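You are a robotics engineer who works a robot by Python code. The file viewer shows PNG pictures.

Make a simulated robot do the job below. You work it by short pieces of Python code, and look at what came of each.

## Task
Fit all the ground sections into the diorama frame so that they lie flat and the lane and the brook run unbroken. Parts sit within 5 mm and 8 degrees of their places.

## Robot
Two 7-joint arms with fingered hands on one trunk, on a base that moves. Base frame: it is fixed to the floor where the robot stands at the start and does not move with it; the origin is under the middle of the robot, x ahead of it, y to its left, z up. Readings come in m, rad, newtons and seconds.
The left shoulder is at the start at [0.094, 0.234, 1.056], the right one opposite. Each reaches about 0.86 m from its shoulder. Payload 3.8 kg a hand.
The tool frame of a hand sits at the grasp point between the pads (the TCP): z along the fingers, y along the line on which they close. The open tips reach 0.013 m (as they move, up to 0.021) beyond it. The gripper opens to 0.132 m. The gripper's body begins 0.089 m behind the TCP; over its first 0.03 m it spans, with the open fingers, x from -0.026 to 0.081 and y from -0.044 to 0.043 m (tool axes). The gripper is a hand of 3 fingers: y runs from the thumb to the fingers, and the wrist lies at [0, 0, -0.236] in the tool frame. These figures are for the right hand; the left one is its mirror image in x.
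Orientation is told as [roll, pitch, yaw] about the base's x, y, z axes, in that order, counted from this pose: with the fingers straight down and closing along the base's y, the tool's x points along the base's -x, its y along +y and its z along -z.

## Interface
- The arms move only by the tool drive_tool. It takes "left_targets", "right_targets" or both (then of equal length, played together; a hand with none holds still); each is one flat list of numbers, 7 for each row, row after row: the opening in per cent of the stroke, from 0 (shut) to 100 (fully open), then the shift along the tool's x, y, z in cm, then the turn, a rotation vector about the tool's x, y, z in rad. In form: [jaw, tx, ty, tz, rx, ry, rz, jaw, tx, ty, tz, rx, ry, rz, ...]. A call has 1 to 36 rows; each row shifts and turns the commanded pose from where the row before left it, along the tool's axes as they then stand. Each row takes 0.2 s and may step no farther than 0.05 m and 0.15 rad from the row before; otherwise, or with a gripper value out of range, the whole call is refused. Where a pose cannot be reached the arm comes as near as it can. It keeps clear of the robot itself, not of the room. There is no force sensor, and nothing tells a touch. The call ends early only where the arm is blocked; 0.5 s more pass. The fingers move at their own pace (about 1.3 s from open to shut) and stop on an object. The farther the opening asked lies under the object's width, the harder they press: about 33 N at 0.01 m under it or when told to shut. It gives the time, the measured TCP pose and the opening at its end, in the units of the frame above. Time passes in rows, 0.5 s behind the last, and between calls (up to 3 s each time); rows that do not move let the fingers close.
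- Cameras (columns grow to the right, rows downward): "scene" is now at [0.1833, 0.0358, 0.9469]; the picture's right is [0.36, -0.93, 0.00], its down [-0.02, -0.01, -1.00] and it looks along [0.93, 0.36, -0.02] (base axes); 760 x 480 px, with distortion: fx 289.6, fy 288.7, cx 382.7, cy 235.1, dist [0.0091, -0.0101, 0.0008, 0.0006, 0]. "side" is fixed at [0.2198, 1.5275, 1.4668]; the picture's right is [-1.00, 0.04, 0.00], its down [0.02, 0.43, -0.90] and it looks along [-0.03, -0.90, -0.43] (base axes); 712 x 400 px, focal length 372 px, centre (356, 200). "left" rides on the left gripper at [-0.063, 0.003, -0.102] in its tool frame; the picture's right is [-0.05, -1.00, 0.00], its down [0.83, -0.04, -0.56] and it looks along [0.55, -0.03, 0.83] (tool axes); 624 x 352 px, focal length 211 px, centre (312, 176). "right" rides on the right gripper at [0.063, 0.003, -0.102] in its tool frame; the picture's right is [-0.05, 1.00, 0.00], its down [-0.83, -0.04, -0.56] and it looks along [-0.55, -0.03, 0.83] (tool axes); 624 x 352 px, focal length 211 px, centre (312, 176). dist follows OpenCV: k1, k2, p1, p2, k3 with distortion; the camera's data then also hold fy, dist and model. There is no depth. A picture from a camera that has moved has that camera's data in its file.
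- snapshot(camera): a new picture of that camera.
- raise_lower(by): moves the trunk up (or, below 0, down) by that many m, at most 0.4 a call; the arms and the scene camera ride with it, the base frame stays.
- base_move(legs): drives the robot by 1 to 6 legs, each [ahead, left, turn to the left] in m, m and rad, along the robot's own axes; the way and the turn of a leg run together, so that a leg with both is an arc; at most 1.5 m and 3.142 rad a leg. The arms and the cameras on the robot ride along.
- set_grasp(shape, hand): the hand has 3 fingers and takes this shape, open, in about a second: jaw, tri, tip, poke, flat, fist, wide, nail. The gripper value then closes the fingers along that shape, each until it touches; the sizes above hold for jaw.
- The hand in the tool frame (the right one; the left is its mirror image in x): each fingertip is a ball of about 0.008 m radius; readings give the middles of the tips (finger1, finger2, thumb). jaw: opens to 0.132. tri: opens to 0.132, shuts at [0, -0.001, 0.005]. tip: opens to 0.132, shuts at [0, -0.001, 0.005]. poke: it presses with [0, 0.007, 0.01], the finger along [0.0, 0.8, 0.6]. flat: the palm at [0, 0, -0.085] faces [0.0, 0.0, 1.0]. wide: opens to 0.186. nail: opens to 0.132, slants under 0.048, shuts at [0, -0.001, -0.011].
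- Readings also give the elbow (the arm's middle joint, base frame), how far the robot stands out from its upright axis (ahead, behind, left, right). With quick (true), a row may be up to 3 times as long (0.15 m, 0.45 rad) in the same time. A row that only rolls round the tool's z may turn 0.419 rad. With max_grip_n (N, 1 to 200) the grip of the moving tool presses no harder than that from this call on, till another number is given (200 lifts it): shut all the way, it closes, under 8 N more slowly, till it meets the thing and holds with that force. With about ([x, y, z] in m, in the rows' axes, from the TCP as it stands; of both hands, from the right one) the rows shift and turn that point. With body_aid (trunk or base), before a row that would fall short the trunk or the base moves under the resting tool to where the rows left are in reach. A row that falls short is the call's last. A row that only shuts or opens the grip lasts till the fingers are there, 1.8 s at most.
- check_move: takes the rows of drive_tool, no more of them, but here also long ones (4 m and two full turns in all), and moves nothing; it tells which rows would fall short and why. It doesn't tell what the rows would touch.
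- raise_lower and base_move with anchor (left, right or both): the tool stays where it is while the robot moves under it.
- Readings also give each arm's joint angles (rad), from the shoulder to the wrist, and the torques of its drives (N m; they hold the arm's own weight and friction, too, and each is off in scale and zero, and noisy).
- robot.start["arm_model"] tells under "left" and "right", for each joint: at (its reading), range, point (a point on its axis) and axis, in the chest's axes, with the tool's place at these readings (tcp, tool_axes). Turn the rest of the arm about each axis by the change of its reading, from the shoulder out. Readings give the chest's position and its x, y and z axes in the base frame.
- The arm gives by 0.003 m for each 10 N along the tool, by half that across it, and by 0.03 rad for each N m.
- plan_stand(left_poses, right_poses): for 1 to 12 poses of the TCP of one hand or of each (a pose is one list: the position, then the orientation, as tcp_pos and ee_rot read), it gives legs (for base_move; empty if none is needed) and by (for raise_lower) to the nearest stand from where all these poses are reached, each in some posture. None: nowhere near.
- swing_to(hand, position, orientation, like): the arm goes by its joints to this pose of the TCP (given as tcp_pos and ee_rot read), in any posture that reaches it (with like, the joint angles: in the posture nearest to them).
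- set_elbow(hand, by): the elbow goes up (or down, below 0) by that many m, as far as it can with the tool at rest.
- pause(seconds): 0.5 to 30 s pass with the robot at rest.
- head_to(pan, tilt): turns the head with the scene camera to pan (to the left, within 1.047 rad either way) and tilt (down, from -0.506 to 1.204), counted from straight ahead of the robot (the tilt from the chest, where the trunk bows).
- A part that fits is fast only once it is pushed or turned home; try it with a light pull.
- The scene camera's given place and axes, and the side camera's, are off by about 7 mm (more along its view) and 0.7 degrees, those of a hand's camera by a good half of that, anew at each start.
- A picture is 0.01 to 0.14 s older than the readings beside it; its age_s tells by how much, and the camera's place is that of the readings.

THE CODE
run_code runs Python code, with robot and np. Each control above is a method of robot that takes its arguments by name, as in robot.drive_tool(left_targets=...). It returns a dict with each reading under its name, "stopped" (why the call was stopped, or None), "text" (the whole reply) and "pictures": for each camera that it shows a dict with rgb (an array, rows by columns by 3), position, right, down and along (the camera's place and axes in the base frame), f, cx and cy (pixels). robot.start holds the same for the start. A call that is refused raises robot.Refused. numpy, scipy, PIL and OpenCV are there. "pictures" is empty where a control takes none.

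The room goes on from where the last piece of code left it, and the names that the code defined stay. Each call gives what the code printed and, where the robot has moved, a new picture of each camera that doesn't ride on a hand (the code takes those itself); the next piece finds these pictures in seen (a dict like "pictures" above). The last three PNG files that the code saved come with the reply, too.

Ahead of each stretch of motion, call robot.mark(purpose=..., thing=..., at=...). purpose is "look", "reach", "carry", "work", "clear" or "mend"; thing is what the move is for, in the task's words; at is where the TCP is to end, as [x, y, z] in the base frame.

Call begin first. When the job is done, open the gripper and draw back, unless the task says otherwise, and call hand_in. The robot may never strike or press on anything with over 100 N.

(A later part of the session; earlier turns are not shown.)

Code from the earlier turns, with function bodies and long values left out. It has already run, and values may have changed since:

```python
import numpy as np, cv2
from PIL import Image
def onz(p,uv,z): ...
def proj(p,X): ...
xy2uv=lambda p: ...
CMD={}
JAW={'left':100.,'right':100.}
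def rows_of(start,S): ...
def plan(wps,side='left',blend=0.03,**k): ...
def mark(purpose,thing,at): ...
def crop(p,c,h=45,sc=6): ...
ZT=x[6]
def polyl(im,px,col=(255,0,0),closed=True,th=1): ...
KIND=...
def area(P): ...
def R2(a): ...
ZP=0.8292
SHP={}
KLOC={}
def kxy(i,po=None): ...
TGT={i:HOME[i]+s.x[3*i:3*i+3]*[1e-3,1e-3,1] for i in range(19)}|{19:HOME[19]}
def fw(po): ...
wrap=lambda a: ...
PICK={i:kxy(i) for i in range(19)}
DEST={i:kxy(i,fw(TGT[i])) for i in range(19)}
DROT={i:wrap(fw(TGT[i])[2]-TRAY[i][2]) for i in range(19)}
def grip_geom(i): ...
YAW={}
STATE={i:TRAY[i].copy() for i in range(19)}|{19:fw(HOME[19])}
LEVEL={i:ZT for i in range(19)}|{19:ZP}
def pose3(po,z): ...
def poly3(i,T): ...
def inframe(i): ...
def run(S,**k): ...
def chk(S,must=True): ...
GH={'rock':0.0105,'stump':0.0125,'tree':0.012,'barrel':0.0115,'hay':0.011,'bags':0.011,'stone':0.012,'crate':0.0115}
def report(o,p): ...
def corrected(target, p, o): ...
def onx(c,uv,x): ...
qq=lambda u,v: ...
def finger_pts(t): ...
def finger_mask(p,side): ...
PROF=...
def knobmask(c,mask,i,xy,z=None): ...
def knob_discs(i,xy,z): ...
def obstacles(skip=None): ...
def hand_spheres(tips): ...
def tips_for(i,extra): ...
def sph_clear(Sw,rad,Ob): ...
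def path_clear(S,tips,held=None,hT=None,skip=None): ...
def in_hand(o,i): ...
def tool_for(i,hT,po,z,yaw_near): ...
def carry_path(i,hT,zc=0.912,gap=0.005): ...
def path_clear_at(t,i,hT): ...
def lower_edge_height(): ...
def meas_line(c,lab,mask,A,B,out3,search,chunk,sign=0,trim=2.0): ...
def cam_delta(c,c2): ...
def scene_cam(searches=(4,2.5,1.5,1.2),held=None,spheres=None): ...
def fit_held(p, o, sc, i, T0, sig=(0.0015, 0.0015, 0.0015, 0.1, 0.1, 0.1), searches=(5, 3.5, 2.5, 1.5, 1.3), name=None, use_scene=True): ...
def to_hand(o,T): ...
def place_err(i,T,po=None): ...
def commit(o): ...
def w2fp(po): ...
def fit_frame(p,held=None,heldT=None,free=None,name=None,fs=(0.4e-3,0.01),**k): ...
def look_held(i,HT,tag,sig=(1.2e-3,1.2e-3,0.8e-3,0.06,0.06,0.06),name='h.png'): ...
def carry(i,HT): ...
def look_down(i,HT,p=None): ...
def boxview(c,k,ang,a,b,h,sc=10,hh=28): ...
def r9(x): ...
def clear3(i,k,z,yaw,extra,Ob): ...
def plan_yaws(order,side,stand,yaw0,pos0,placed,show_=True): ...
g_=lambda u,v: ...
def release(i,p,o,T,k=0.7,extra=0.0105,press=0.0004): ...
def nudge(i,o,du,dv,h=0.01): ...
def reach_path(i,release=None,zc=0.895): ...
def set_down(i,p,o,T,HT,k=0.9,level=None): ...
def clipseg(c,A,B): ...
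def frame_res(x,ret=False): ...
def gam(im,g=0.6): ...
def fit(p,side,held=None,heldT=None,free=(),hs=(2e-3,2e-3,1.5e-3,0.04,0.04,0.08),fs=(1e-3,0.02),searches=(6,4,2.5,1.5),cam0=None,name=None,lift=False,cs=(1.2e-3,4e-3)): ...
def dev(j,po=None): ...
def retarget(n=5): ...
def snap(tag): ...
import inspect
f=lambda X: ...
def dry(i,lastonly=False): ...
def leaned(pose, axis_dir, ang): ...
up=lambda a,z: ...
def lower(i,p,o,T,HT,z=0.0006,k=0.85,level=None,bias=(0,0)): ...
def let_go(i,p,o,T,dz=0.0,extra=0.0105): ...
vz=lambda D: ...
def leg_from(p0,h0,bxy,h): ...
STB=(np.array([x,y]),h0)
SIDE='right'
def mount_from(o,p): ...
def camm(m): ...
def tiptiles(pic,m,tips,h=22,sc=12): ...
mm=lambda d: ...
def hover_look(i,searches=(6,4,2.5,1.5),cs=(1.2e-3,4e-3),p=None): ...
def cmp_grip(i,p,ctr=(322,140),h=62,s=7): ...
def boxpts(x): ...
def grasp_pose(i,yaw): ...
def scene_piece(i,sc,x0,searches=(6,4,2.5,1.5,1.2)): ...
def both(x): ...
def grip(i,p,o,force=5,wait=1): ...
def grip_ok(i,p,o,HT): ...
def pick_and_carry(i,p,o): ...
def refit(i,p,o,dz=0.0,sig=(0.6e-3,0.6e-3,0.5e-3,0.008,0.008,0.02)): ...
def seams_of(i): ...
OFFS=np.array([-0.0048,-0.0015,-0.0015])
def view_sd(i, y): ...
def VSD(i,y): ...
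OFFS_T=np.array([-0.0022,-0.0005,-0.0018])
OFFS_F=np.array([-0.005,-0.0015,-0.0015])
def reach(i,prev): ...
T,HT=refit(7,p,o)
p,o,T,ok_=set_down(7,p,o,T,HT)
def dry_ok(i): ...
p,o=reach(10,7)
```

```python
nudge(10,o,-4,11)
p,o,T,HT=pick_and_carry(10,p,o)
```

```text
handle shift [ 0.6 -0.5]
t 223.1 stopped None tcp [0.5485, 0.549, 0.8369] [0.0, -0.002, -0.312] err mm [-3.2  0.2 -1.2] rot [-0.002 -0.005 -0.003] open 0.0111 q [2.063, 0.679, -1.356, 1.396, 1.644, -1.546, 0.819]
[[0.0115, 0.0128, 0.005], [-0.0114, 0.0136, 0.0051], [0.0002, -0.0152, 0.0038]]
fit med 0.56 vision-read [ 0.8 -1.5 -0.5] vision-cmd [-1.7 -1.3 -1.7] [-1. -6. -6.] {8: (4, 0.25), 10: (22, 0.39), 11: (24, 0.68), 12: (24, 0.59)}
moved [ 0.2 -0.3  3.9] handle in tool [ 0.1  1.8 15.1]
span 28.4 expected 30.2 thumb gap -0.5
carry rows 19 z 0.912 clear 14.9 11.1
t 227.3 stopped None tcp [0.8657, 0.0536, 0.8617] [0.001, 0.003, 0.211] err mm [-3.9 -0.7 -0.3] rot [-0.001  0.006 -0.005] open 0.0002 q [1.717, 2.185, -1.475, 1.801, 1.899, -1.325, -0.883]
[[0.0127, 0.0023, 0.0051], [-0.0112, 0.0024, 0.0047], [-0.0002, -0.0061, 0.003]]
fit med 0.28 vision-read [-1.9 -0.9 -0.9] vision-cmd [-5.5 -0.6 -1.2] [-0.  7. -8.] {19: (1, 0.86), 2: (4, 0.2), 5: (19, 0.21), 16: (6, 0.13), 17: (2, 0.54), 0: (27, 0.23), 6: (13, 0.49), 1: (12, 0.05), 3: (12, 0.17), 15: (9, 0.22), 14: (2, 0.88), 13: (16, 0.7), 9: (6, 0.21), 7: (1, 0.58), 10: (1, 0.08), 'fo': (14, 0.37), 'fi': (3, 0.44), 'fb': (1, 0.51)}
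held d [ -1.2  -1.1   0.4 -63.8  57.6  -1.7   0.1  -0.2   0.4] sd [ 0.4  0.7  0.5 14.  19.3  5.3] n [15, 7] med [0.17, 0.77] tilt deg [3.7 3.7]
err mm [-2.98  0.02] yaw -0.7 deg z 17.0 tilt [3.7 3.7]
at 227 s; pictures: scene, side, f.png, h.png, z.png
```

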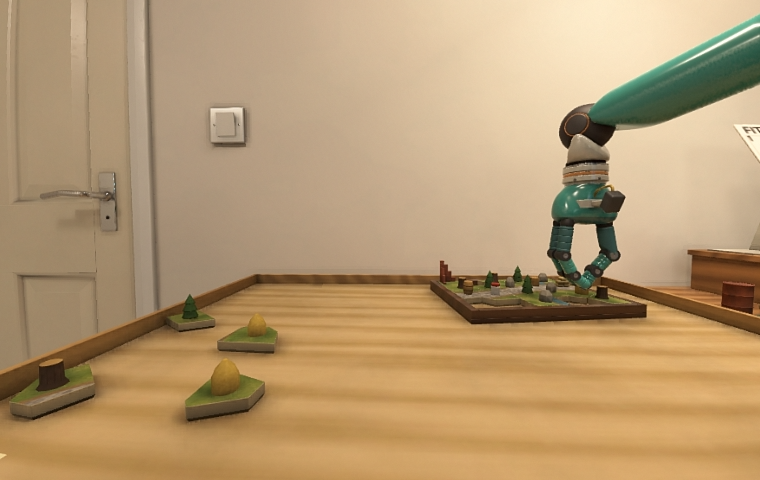

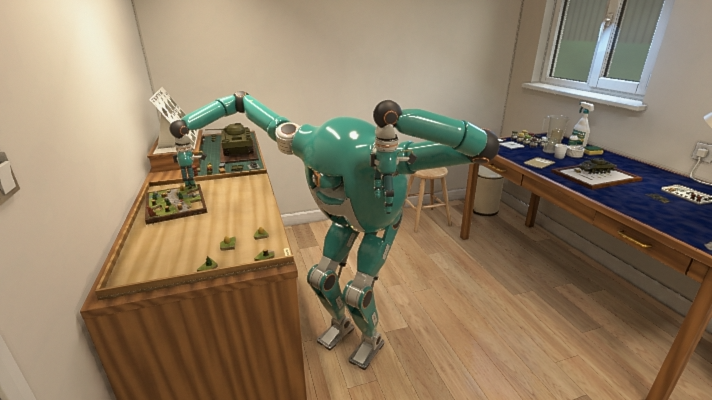

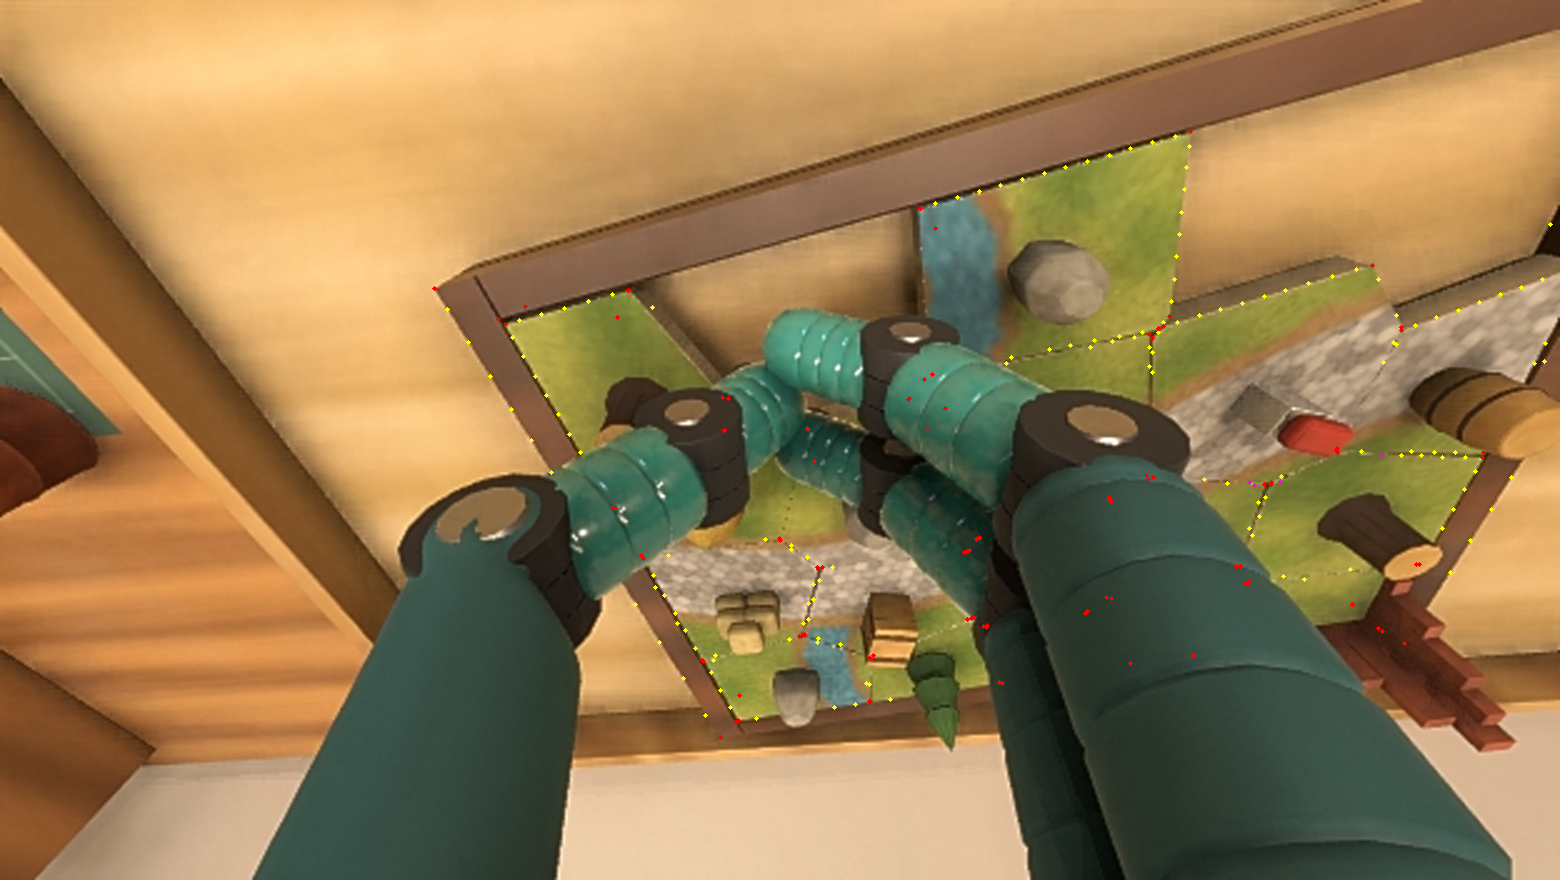

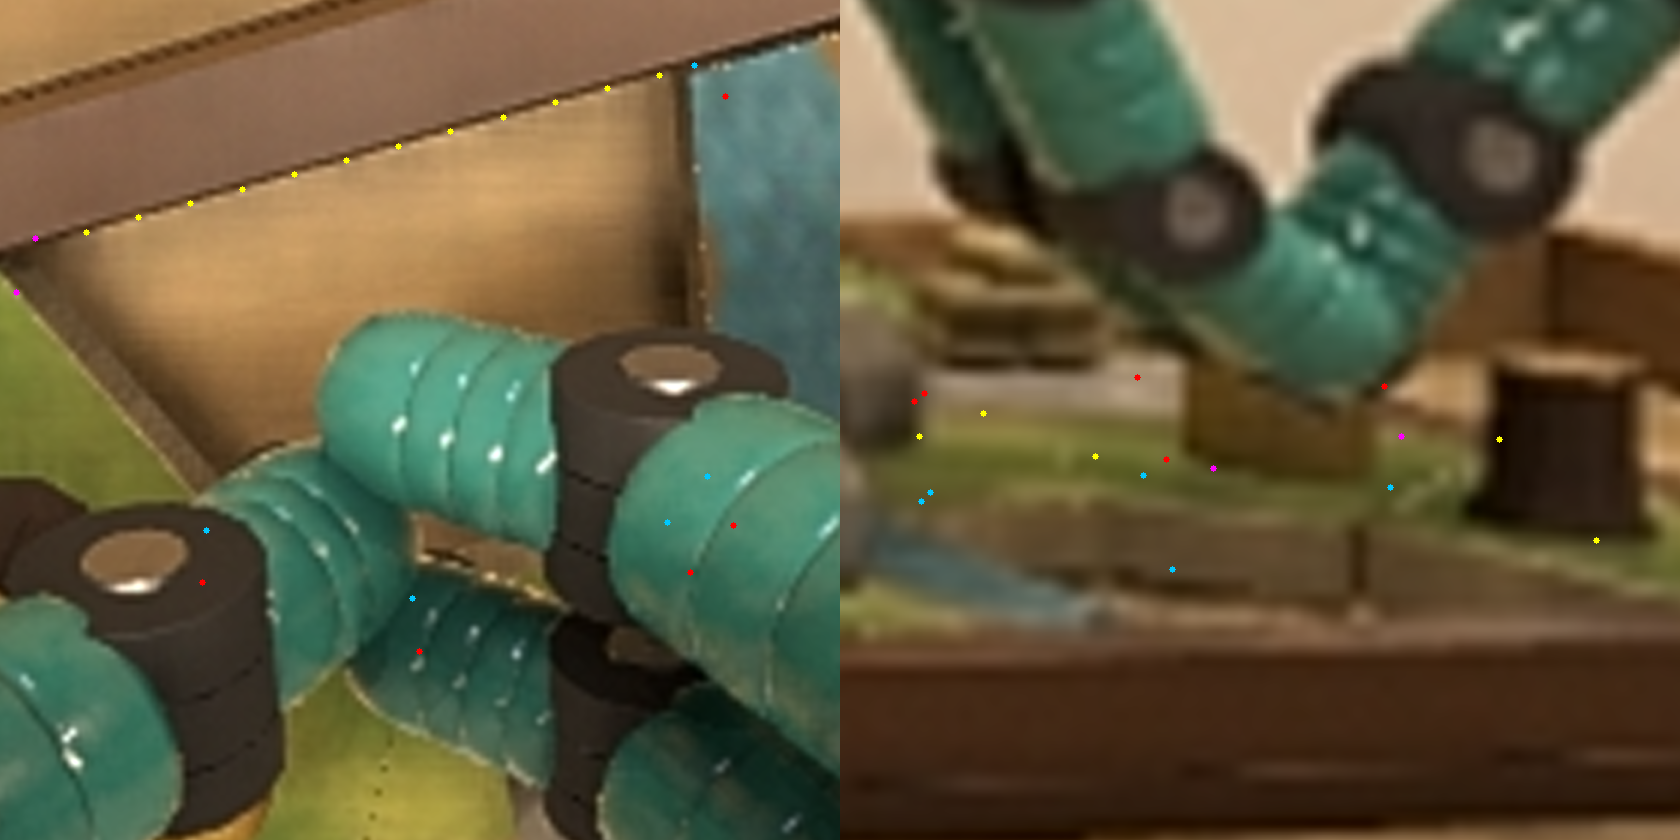

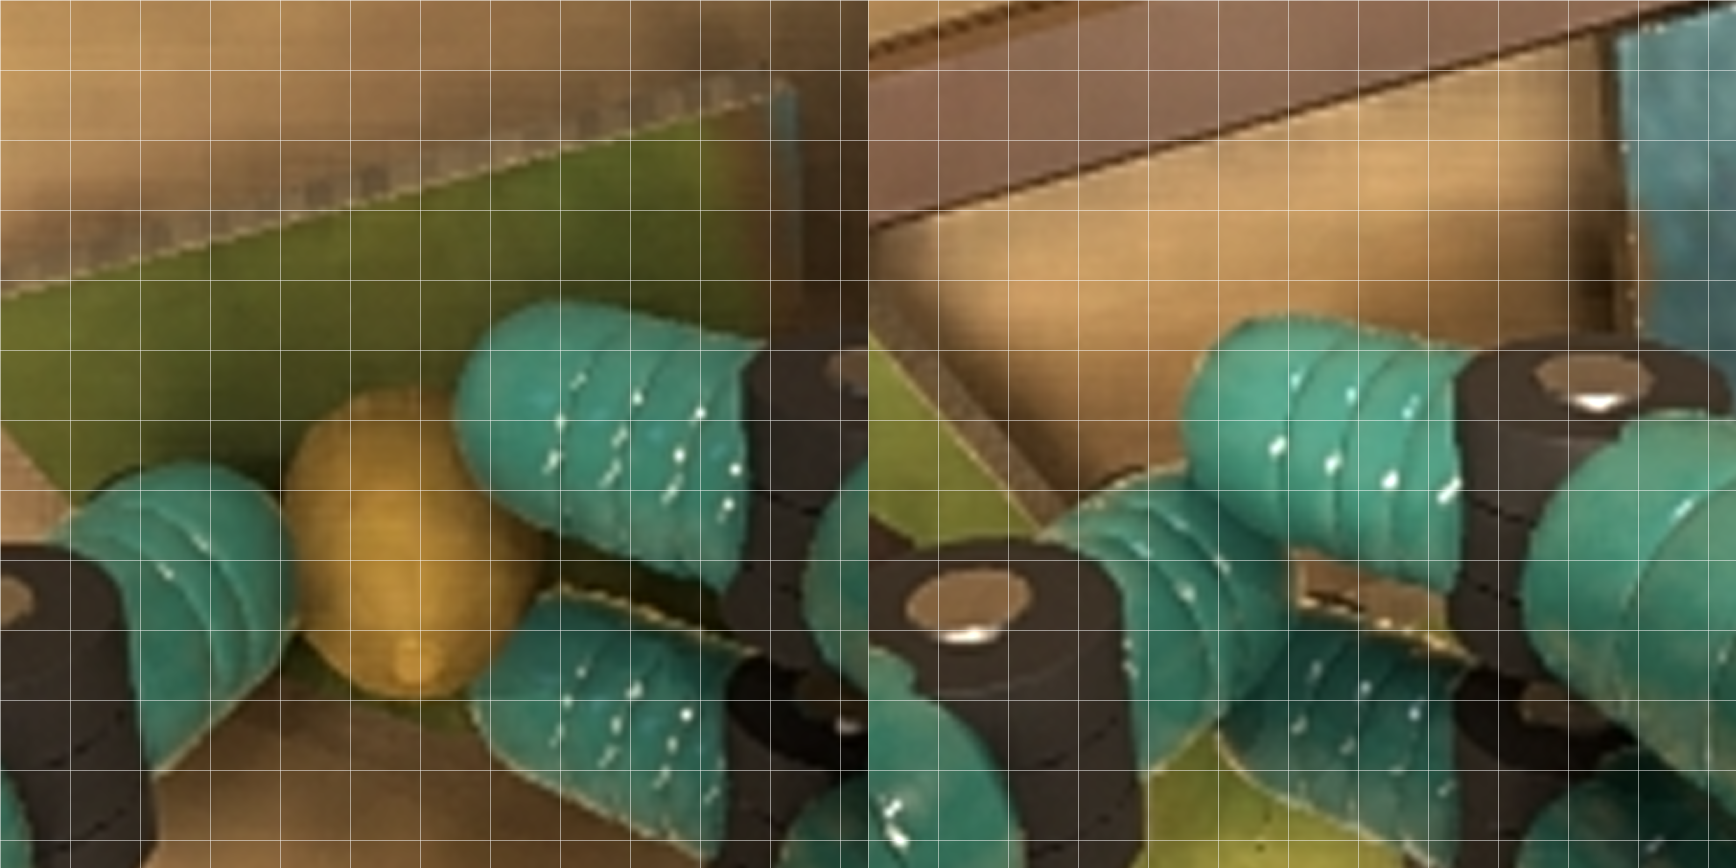

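```python
sc=scene_cam(held=10); print((sc['d']*1e3).round(1),sc['med'])
Image.fromarray(np.hstack([crop(sc,(248,335),40,10),crop(sc,(225,385),40,10)])).save('z.png')
print(SHP[10].round(4),KLOC[10],[round(area(SHP[j])*1e6) for j in range(19)],[ (KLOC[j]*1e3).round(1).tolist() for j in (10,11,8,12,7,13)])
```

```text
[ 0.8 -0.2  0.2 -1.2  0.5 -0.3] 0.6416996065671663
[[ 0.0199  0.0272]
 [-0.0213  0.0292]
 [-0.0213 -0.0371]
 [ 0.0119 -0.0247]
 [ 0.0267 -0.0059]
 [ 0.0245  0.0226]] [ 0.00183027 -0.00393604] [2354, 1926, 1886, 2623, 2185, 3006, 1746, 2192, 2070, 2473, 2547, 1745, 2166, 2822, 1822, 2790, 3114, 2704, 1566] [[1.8, -3.9], [2.7, -3.3], [2.7, 4.5], [0.6, -3.4], [-4.4, 0.8], [-1.7, -0.1]]
at 227 s; pictures: z.png
```

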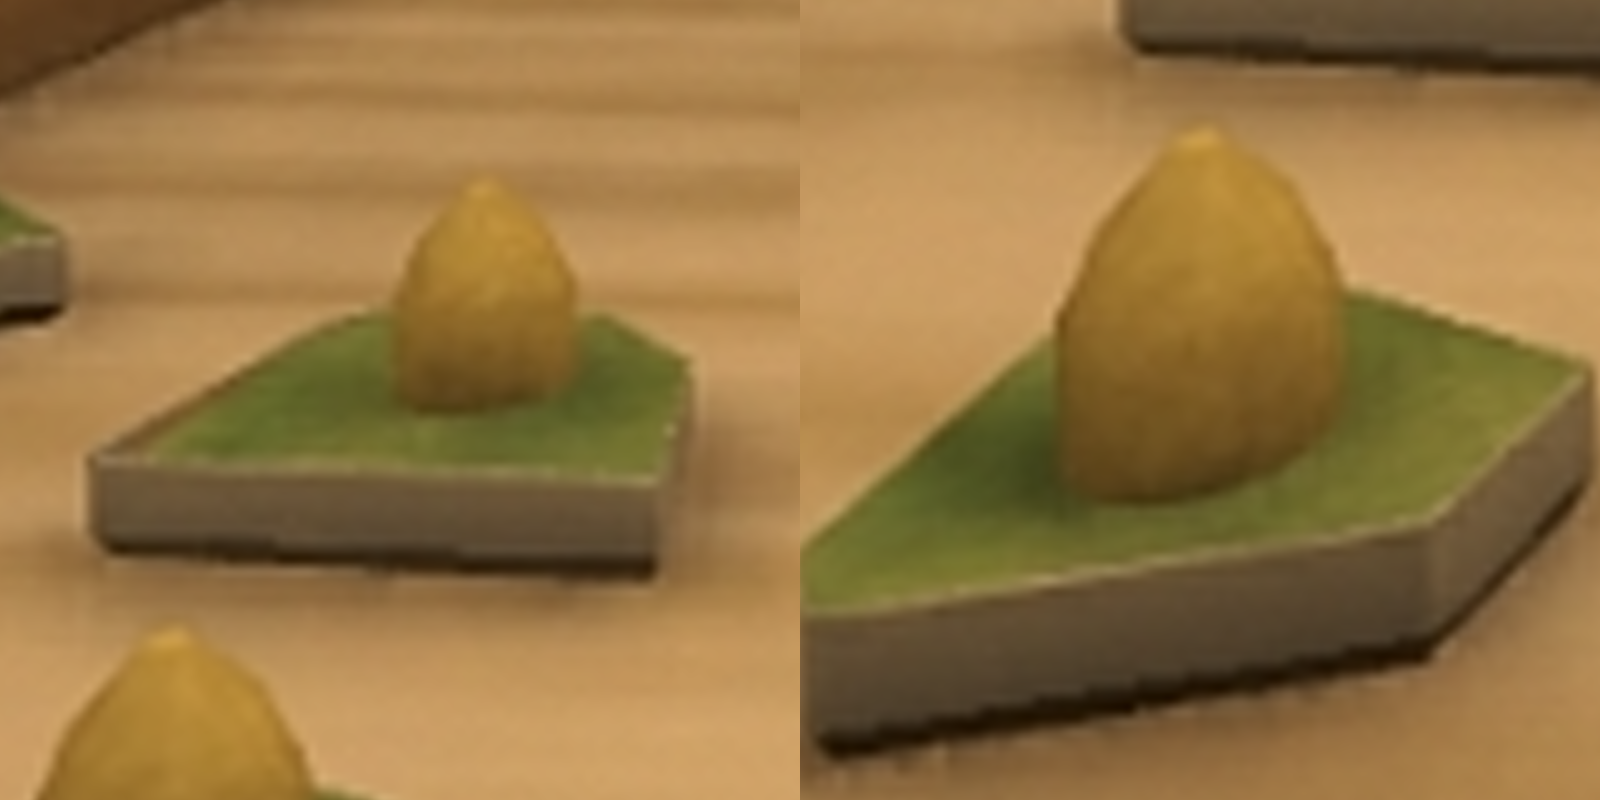

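```python
st10=STATE[10].copy()
kc=onz(sc,np.array([256.0,333.3]),ZT)[0,:2]; e1=onz(sc,np.array([[216.5,340.2],[273.3,342.7]]),ZT)[:,:2]; print(kc,e1,np.linalg.norm(e1[1]-e1[0]))
d_=e1[1]-e1[0]; loc=SHP[10][2]-SHP[10][1]; yaw=np.arctan2(d_[1],d_[0])-np.arctan2(loc[1],loc[0])
x0=np.r_[kc-R2(yaw)@KLOC[10],yaw]; x10,md,n_=scene_piece(10,sc,x0); print(x0,x10,md,n_,st10)
im=crop(sc,(248,335),40,12).copy(); polyl(im,(proj(sc,poly3(10,pose3(x10,ZT)))-[248,335]+40)*12); Image.fromarray(im).save('z.png')
STATE[10]=x10.copy(); PICK[10]=kxy(10,x10); DROT[10]=wrap(fw(TGT[10])[2]-x10[2]); print(DROT[10],xy2uv(PICK[10]))
placed=[j for j in range(19) if inframe(j)]
out,tot=plan_yaws_v([10,11,8,12],'right',STB,CMD['right'][5],DEST[10],placed)
print({j:(kxy(j,STATE[j])-PICK[j]).round(4) for j in (11,8,12)})
for j in (11,8,12):
    xj,md,n_=scene_piece(j,sc,STATE[j].copy(),searches=(3,2,1.5)); print(j,((xj-STATE[j])*1e3).round(1),round(md,2),n_)
```

```text
[0.61051834 0.45848735] [[0.5810974  0.4860235 ]
 [0.59457712 0.42170258]] 0.06571822157456002
[0.60791965 0.46196429 0.20658013] [0.60647449 0.46043593 0.20301171] 0.390197462054152 17 [ 0.54889584  0.55376106 -0.11761875]
0.2149074470574046 [0.18931834 0.22615976]
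cost 12.0
10 pick yaw -0.15 place 0.06 clear 12.1 30.0 q7 0.68 -0.97
11 pick yaw 0.05 place 1.90 clear 6.6 30.0 q7 0.68 -2.52
8 pick yaw 1.93 place -0.42 clear 12.1 18.4 q7 -1.34 -0.20
12 pick yaw -0.73 place 1.66 clear 11.5 12.3 q7 1.59 -2.18
{11: array([0., 0.]), 8: array([0., 0.]), 12: array([0., 0.])}
11 [0.  0.1 3.6] 0.56 22
8 [0.2 0.3 1.8] 0.15 12
12 [-0.1 -0.1 -2.5] 0.69 25
at 227 s; pictures: z.png
```

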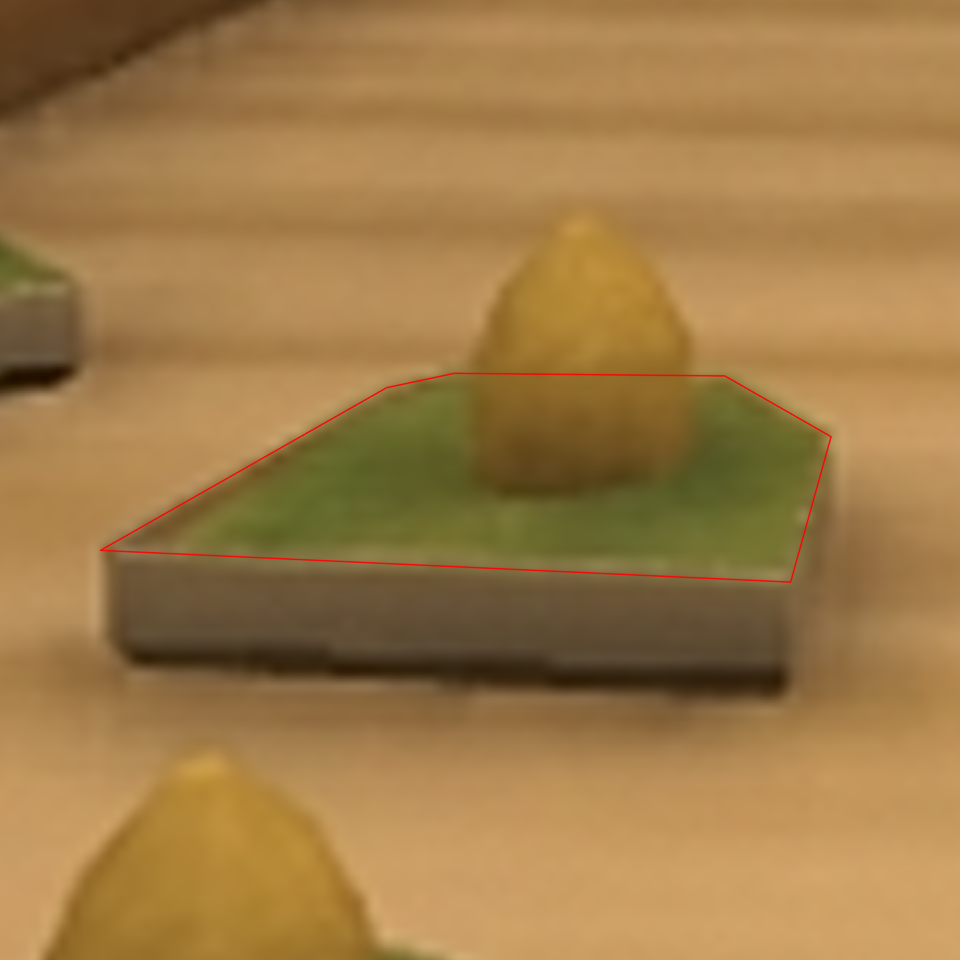

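```python
for j,v in out.items(): YAW[j]=float(v[0])
assert dry_ok(10)
OFFS[:]=OFFS_T
S,g=reach_path(10,release=None); chk(S); mark('mend','ground section',g); r=run(S)
p,o=hover_look(10,searches=(8,6,4,2.5,1.5)); OFFS[:]=OFFS_F
```

```text
10 every row is in reach
reach rows 14 z 0.895 clear 9.6
t 230.5 stopped None tcp [0.6082, 0.4572, 0.8685] [-0.001, 0.003, -0.158] err mm [-2.8  1.6 -0.6] rot [-0.001  0.003 -0.003] open 0.0323 q [2.044, 1.028, -1.33, 1.744, 1.712, -1.56, 0.67]
fit med 0.59 vision-read [-0.5 -0.6 -0.3] vision-cmd [-3.4 -0.1 -0.5] [ 2. -0. -6.] {10: (24, 0.63), 8: (23, 0.44), 11: (11, 0.53), 'fo': (9, 0.19), 'fi': (5, 1.76)}
section off by [0.6 0.3 1. ]
at 230 s; pictures: scene, side, f.png, k.png
```

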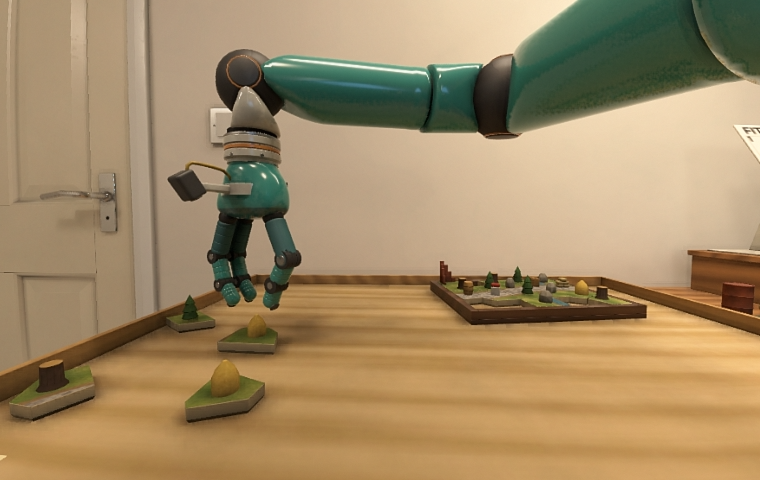

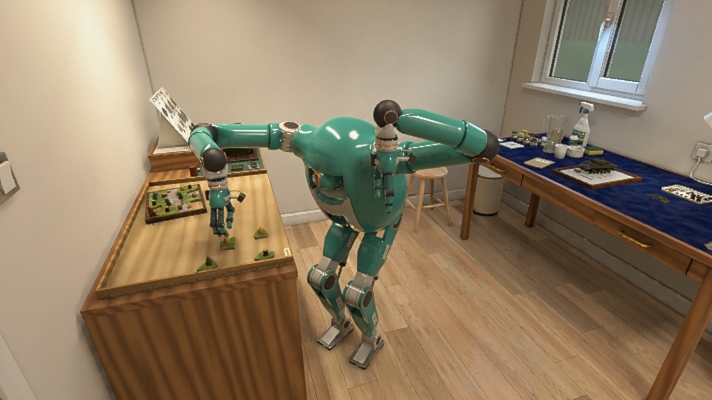

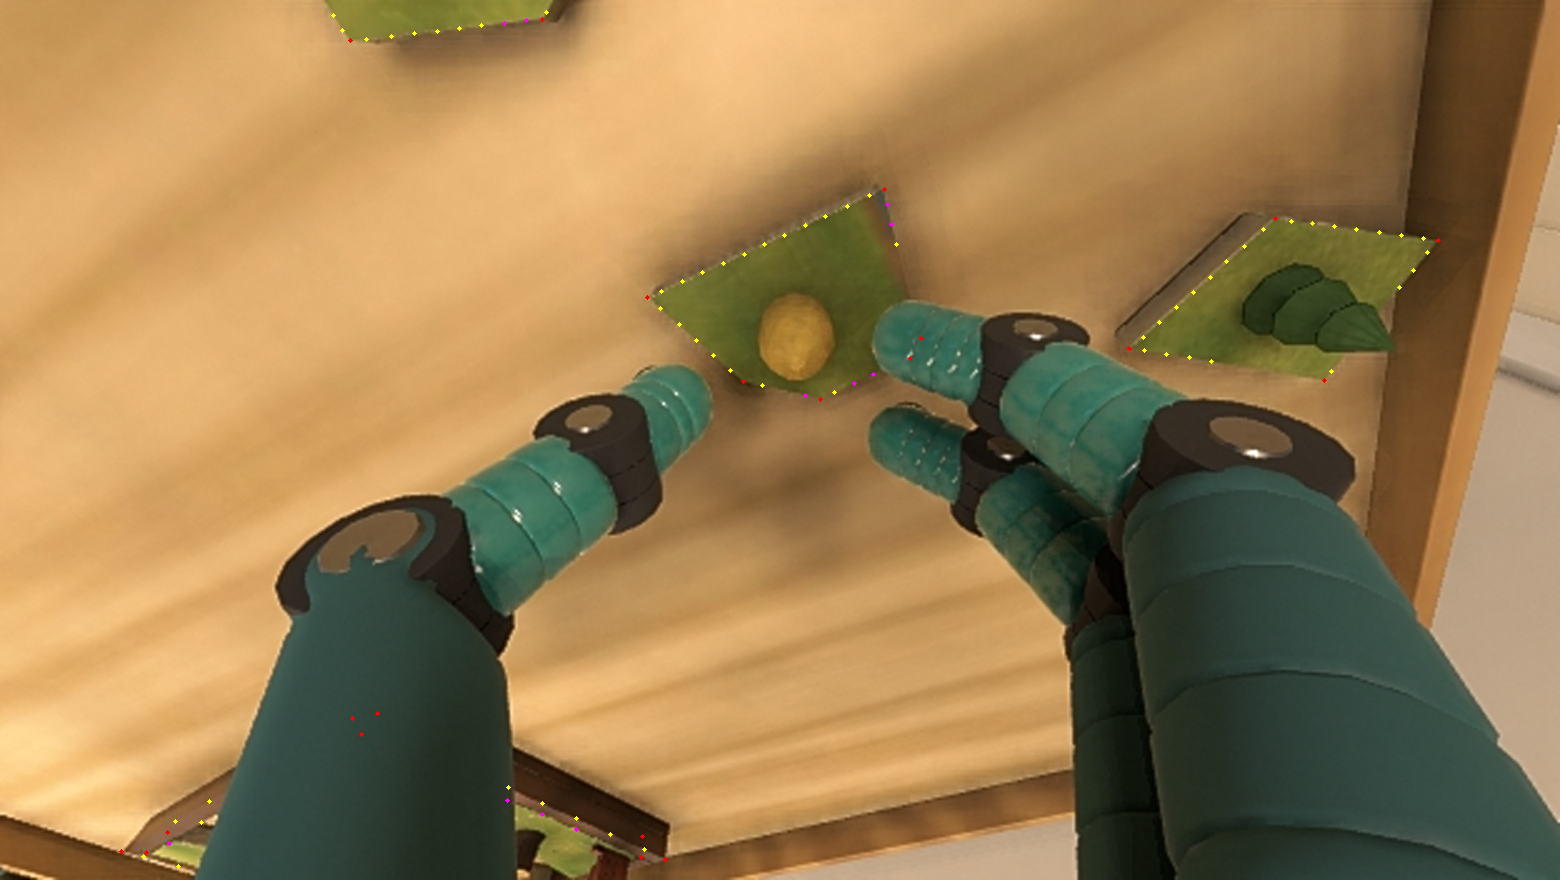

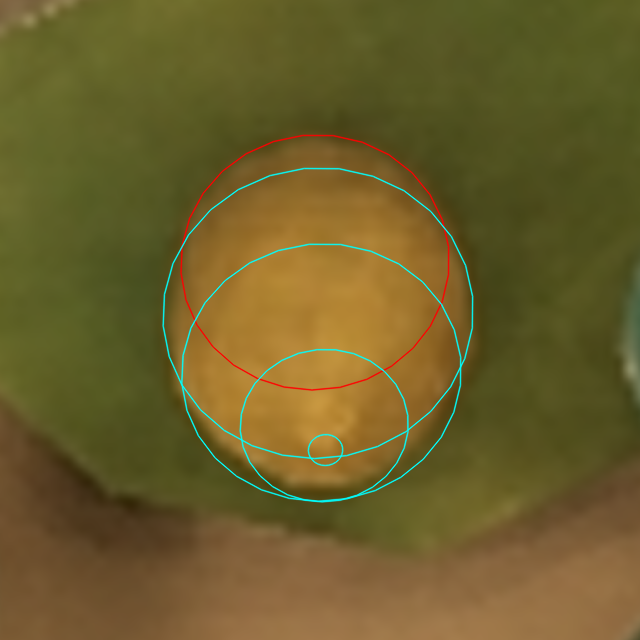

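```python
def grip2(i,p,o,force=10,hz=0.0143):
    g0=grasp_pose(i,YAW[i]-DROT[i]); g0[2]=LEVEL[i]+hz; g=corrected(g0,p,o); g[2]=0.5*g[2]+0.5*(g0[2]+0.0014)+0.0004
    S=plan([np.r_[g,JAW[SIDE]]],side=SIDE,vmax=0.016,v0=0.6,v1=0.4,acc=0.5); r=run(S,max_grip_n=force)
    p=snap('low%d'%i); o=fit(p,SIDE,free=[i]); report(o,p); commit(o)
    hv_=o['P'][2]-LEVEL[i]; hr=p['tool'][0][2]-0.001-LEVEL[i]; print('height by vision %.1f by reading %.1f'%(hv_*1e3,hr*1e3))
    g0=grasp_pose(i,YAW[i]-DROT[i]); g=CMD[SIDE].copy(); e=g0[:2]-o['P'][:2]; print('xy off',(e*1e3).round(1))
    if np.linalg.norm(e)>0.0009: g[:2]+=0.8*e
    dz=hz-(0.6*hv_+0.4*hr); g[2]+=dz if abs(dz)>0.0003 else 0
    S=np.array(([np.r_[g,JAW[SIDE]]] if np.abs(g-CMD[SIDE]).max()>0 else [])+[np.r_[g,0]]*3); r=run(S); print(r[SIDE+'_fingertips'])
    p=snap('grip%d'%i); o=fit(p,SIDE,free=[i],fs=(2e-3,0.08),name='f.png'); report(o,p); HT=in_hand(o,i)
    print('moved',(o['x'][12:]*1000).round(1),'handle in tool',((HT[0]+HT[1]@np.r_[KLOC[i],0])*1000).round(1)); return p,o,HT
nudge(10,o,3,-2)
p,o,HT=grip2(10,p,o)
if grip_ok(10,p,o,HT):
    a=CMD[SIDE].copy(); mark('carry','ground section',np.r_[DEST[10],0.845])
    r=run(np.array([np.r_[a+[0,0,dz,0,0,0],0] for dz in(0.003,0.009,0.015)])); print(r['right_fingertips'])
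    p=snap('lift10'); cmp_grip(10,p)
    sc=scene_cam(held=10); Image.fromarray(crop(sc,np.round(proj(sc,np.r_[PICK[10],ZT+0.02])[0]),40,10)).save('h.png')
else: Image.fromarray(crop(p,(322,140),62,7)).save('z.png')
```

```text
handle shift [-0.1  0.2]
t 231.4 stopped None tcp [0.6097, 0.4564, 0.8364] [-0.003, 0.003, -0.157] err mm [-3.   0.7 -0.5] rot [-0.     0.003 -0.008] open 0.0323 q [1.988, 1.019, -1.346, 1.751, 1.658, -1.513, 0.668]
fit med 0.19 vision-read [-1.2 -2.1 -0.9] vision-cmd [-3.8 -1.8 -1.1] [ -1.   1. -14.] {10: (24, 0.15), 8: (20, 0.17), 11: (2, 4.18), 'fo': (2, 0.72), 'fi': (1, 0.93)}
height by vision 14.5 by reading 14.4
xy off [-0.   0.9]
t 232.9 stopped None tcp [0.6107, 0.4572, 0.8363] [-0.003, 0.003, -0.157] err mm [-2.   0.7 -0.6] rot [-0.     0.003 -0.008] open 0.0123 q [1.988, 1.018, -1.346, 1.745, 1.66, -1.513, 0.667]
[[0.0122, 0.0128, 0.0053], [-0.0114, 0.0132, 0.0047], [0.0002, -0.0153, 0.0044]]
fit med 0.20 vision-read [-0.4 -2.1 -1.6] vision-cmd [-2.6 -1.3 -1.8] [  4.   0. -11.] {10: (22, 0.2), 8: (24, 0.18), 'fo': (3, 0.44), 'fi': (1, 2.16)}
moved [1.3 0.4 6.3] handle in tool [-0.1  2.  13.8]
span 28.3 expected 30.2 thumb gap -0.2
t 234.0 stopped None tcp [0.6113, 0.458, 0.8525] [-0.001, 0.003, -0.157] err mm [-1.4  1.5  0.6] rot [ 0.002  0.003 -0.008] open 0.0116 q [2.009, 1.023, -1.328, 1.742, 1.681, -1.541, 0.663]
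[[0.0122, 0.0128, 0.0053], [-0.0114, 0.0132, 0.0047], [0.0005, -0.0141, 0.004]]
at 234 s; pictures: scene, side, f.png, z.png, h.png
```

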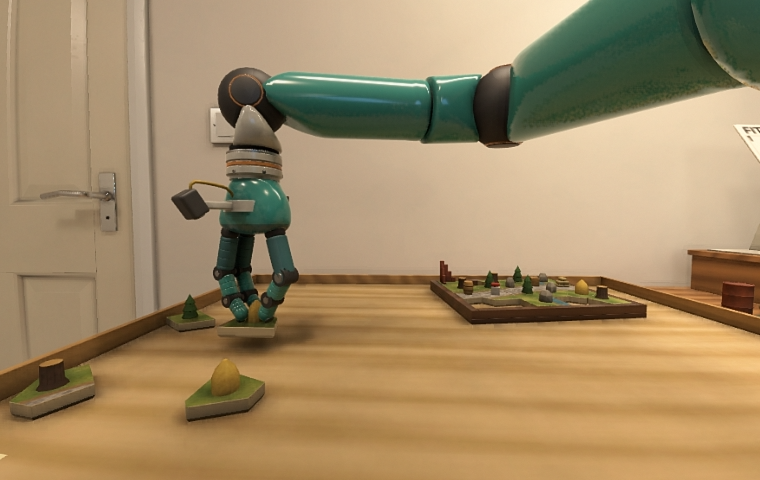

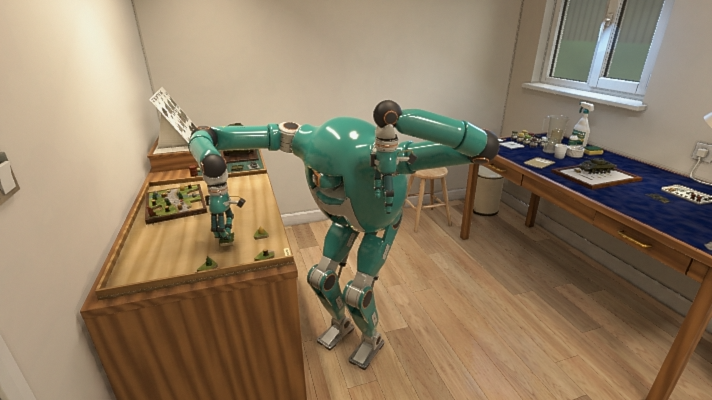

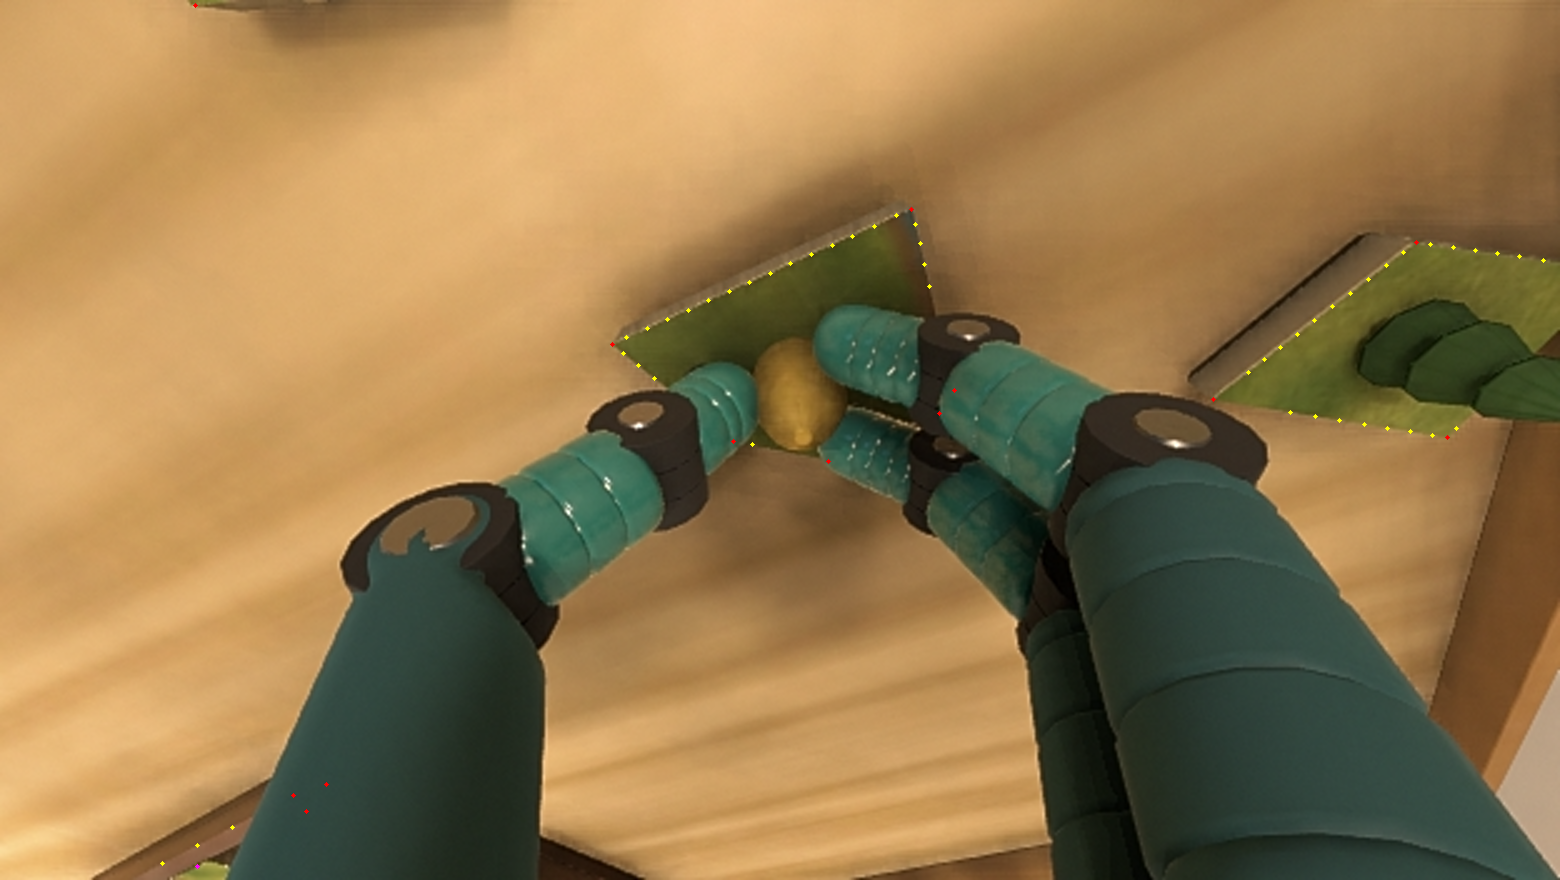

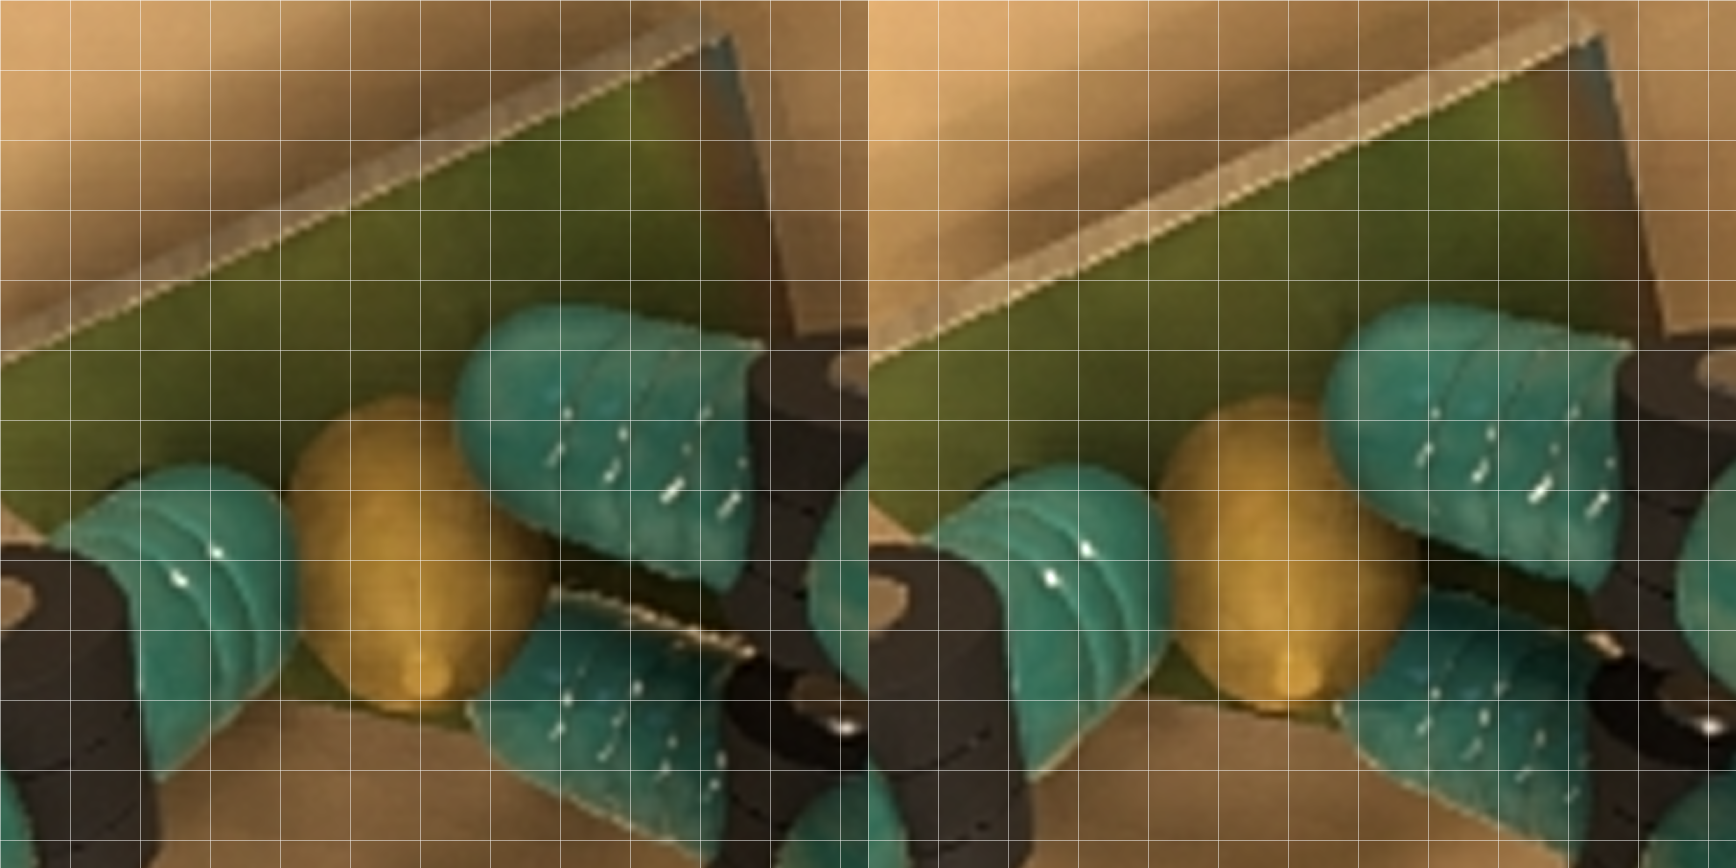

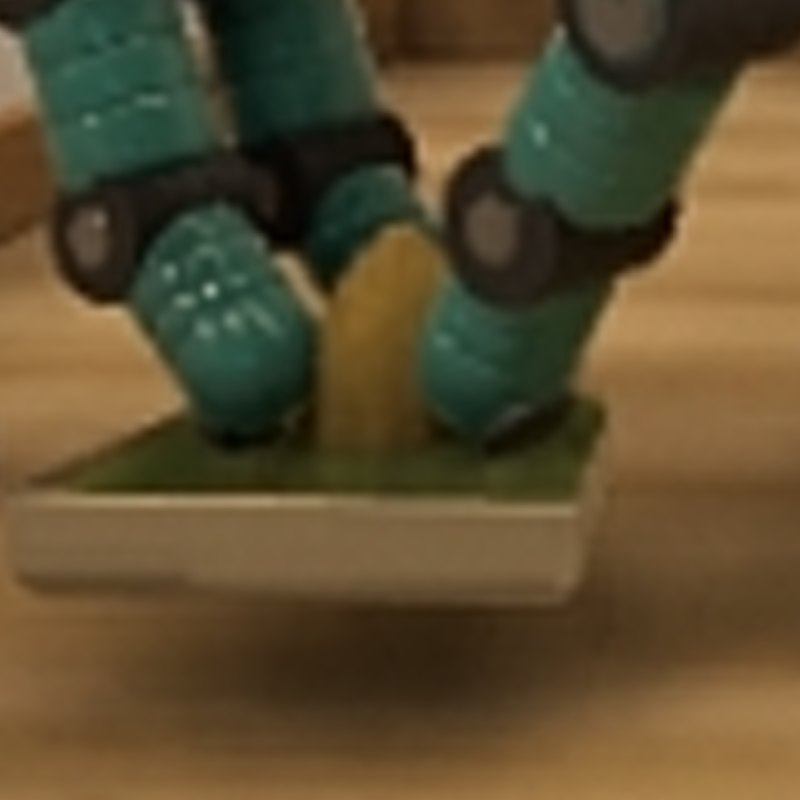

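```python
src3=inspect.getsource(carry_path).replace("blend=0.035,vz=vz","blend=0.035,vmax=0.035,vz=vz").replace("zc=0.912","zc=0.894"); exec(src3)
p,o,T,HT=carry(10,HT); pg=cmp_grip(10,p); seams_of(10)
```

```text
carry rows 17 z 0.894 clear 16.9 11.1
t 237.8 stopped None tcp [0.8664, 0.0539, 0.8602] [-0.003, 0.001, 0.04] err mm [-2.7 -0.4 -0.5] rot [-0.005  0.    -0.006] open 0.0116 q [1.752, 2.182, -1.51, 1.803, 1.881, -1.328, -0.705]
[[0.0111, 0.0119, 0.0044], [-0.0114, 0.0132, 0.0047], [0.0005, -0.0141, 0.004]]
fit med 0.23 vision-read [-2.3 -0.2 -1.2] vision-cmd [-4.6 -0.7 -1.8] [-6.  0. -9.] {19: (6, 0.5), 2: (5, 0.13), 5: (24, 0.32), 16: (11, 0.2), 17: (1, 1.89), 0: (33, 0.2), 6: (10, 0.5), 1: (8, 0.06), 3: (13, 0.14), 15: (9, 0.29), 14: (2, 1.02), 13: (13, 0.85), 9: (5, 0.12), 7: (2, 0.39), 10: (18, 0.19), 'fo': (11, 0.33), 'fi': (3, 1.01)}
held d [ 0.3  0.3  0.1 -9.  25.   4.5 -0.  -0.2  0.1] sd [ 0.1  0.1  0.3 10.   7.   3.2] n [30, 10] med [0.14, 0.89] tilt deg [1.4 0.8]
err mm [0.66 0.67] yaw -0.2 deg z 16.0 tilt [1.4 0.8]
[((0, 10), [1.8, 2.2]), ((1, 10), [0.6, 0.7]), ((7, 10), [0.7, 0.4]), ((10, -2), [0.2, 0.2]), ((10, 17), [0.8, 0.9]), ((10, 16), [0.4, 0.3])]
at 238 s; pictures: scene, side, f.png, h.png, z.png
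```

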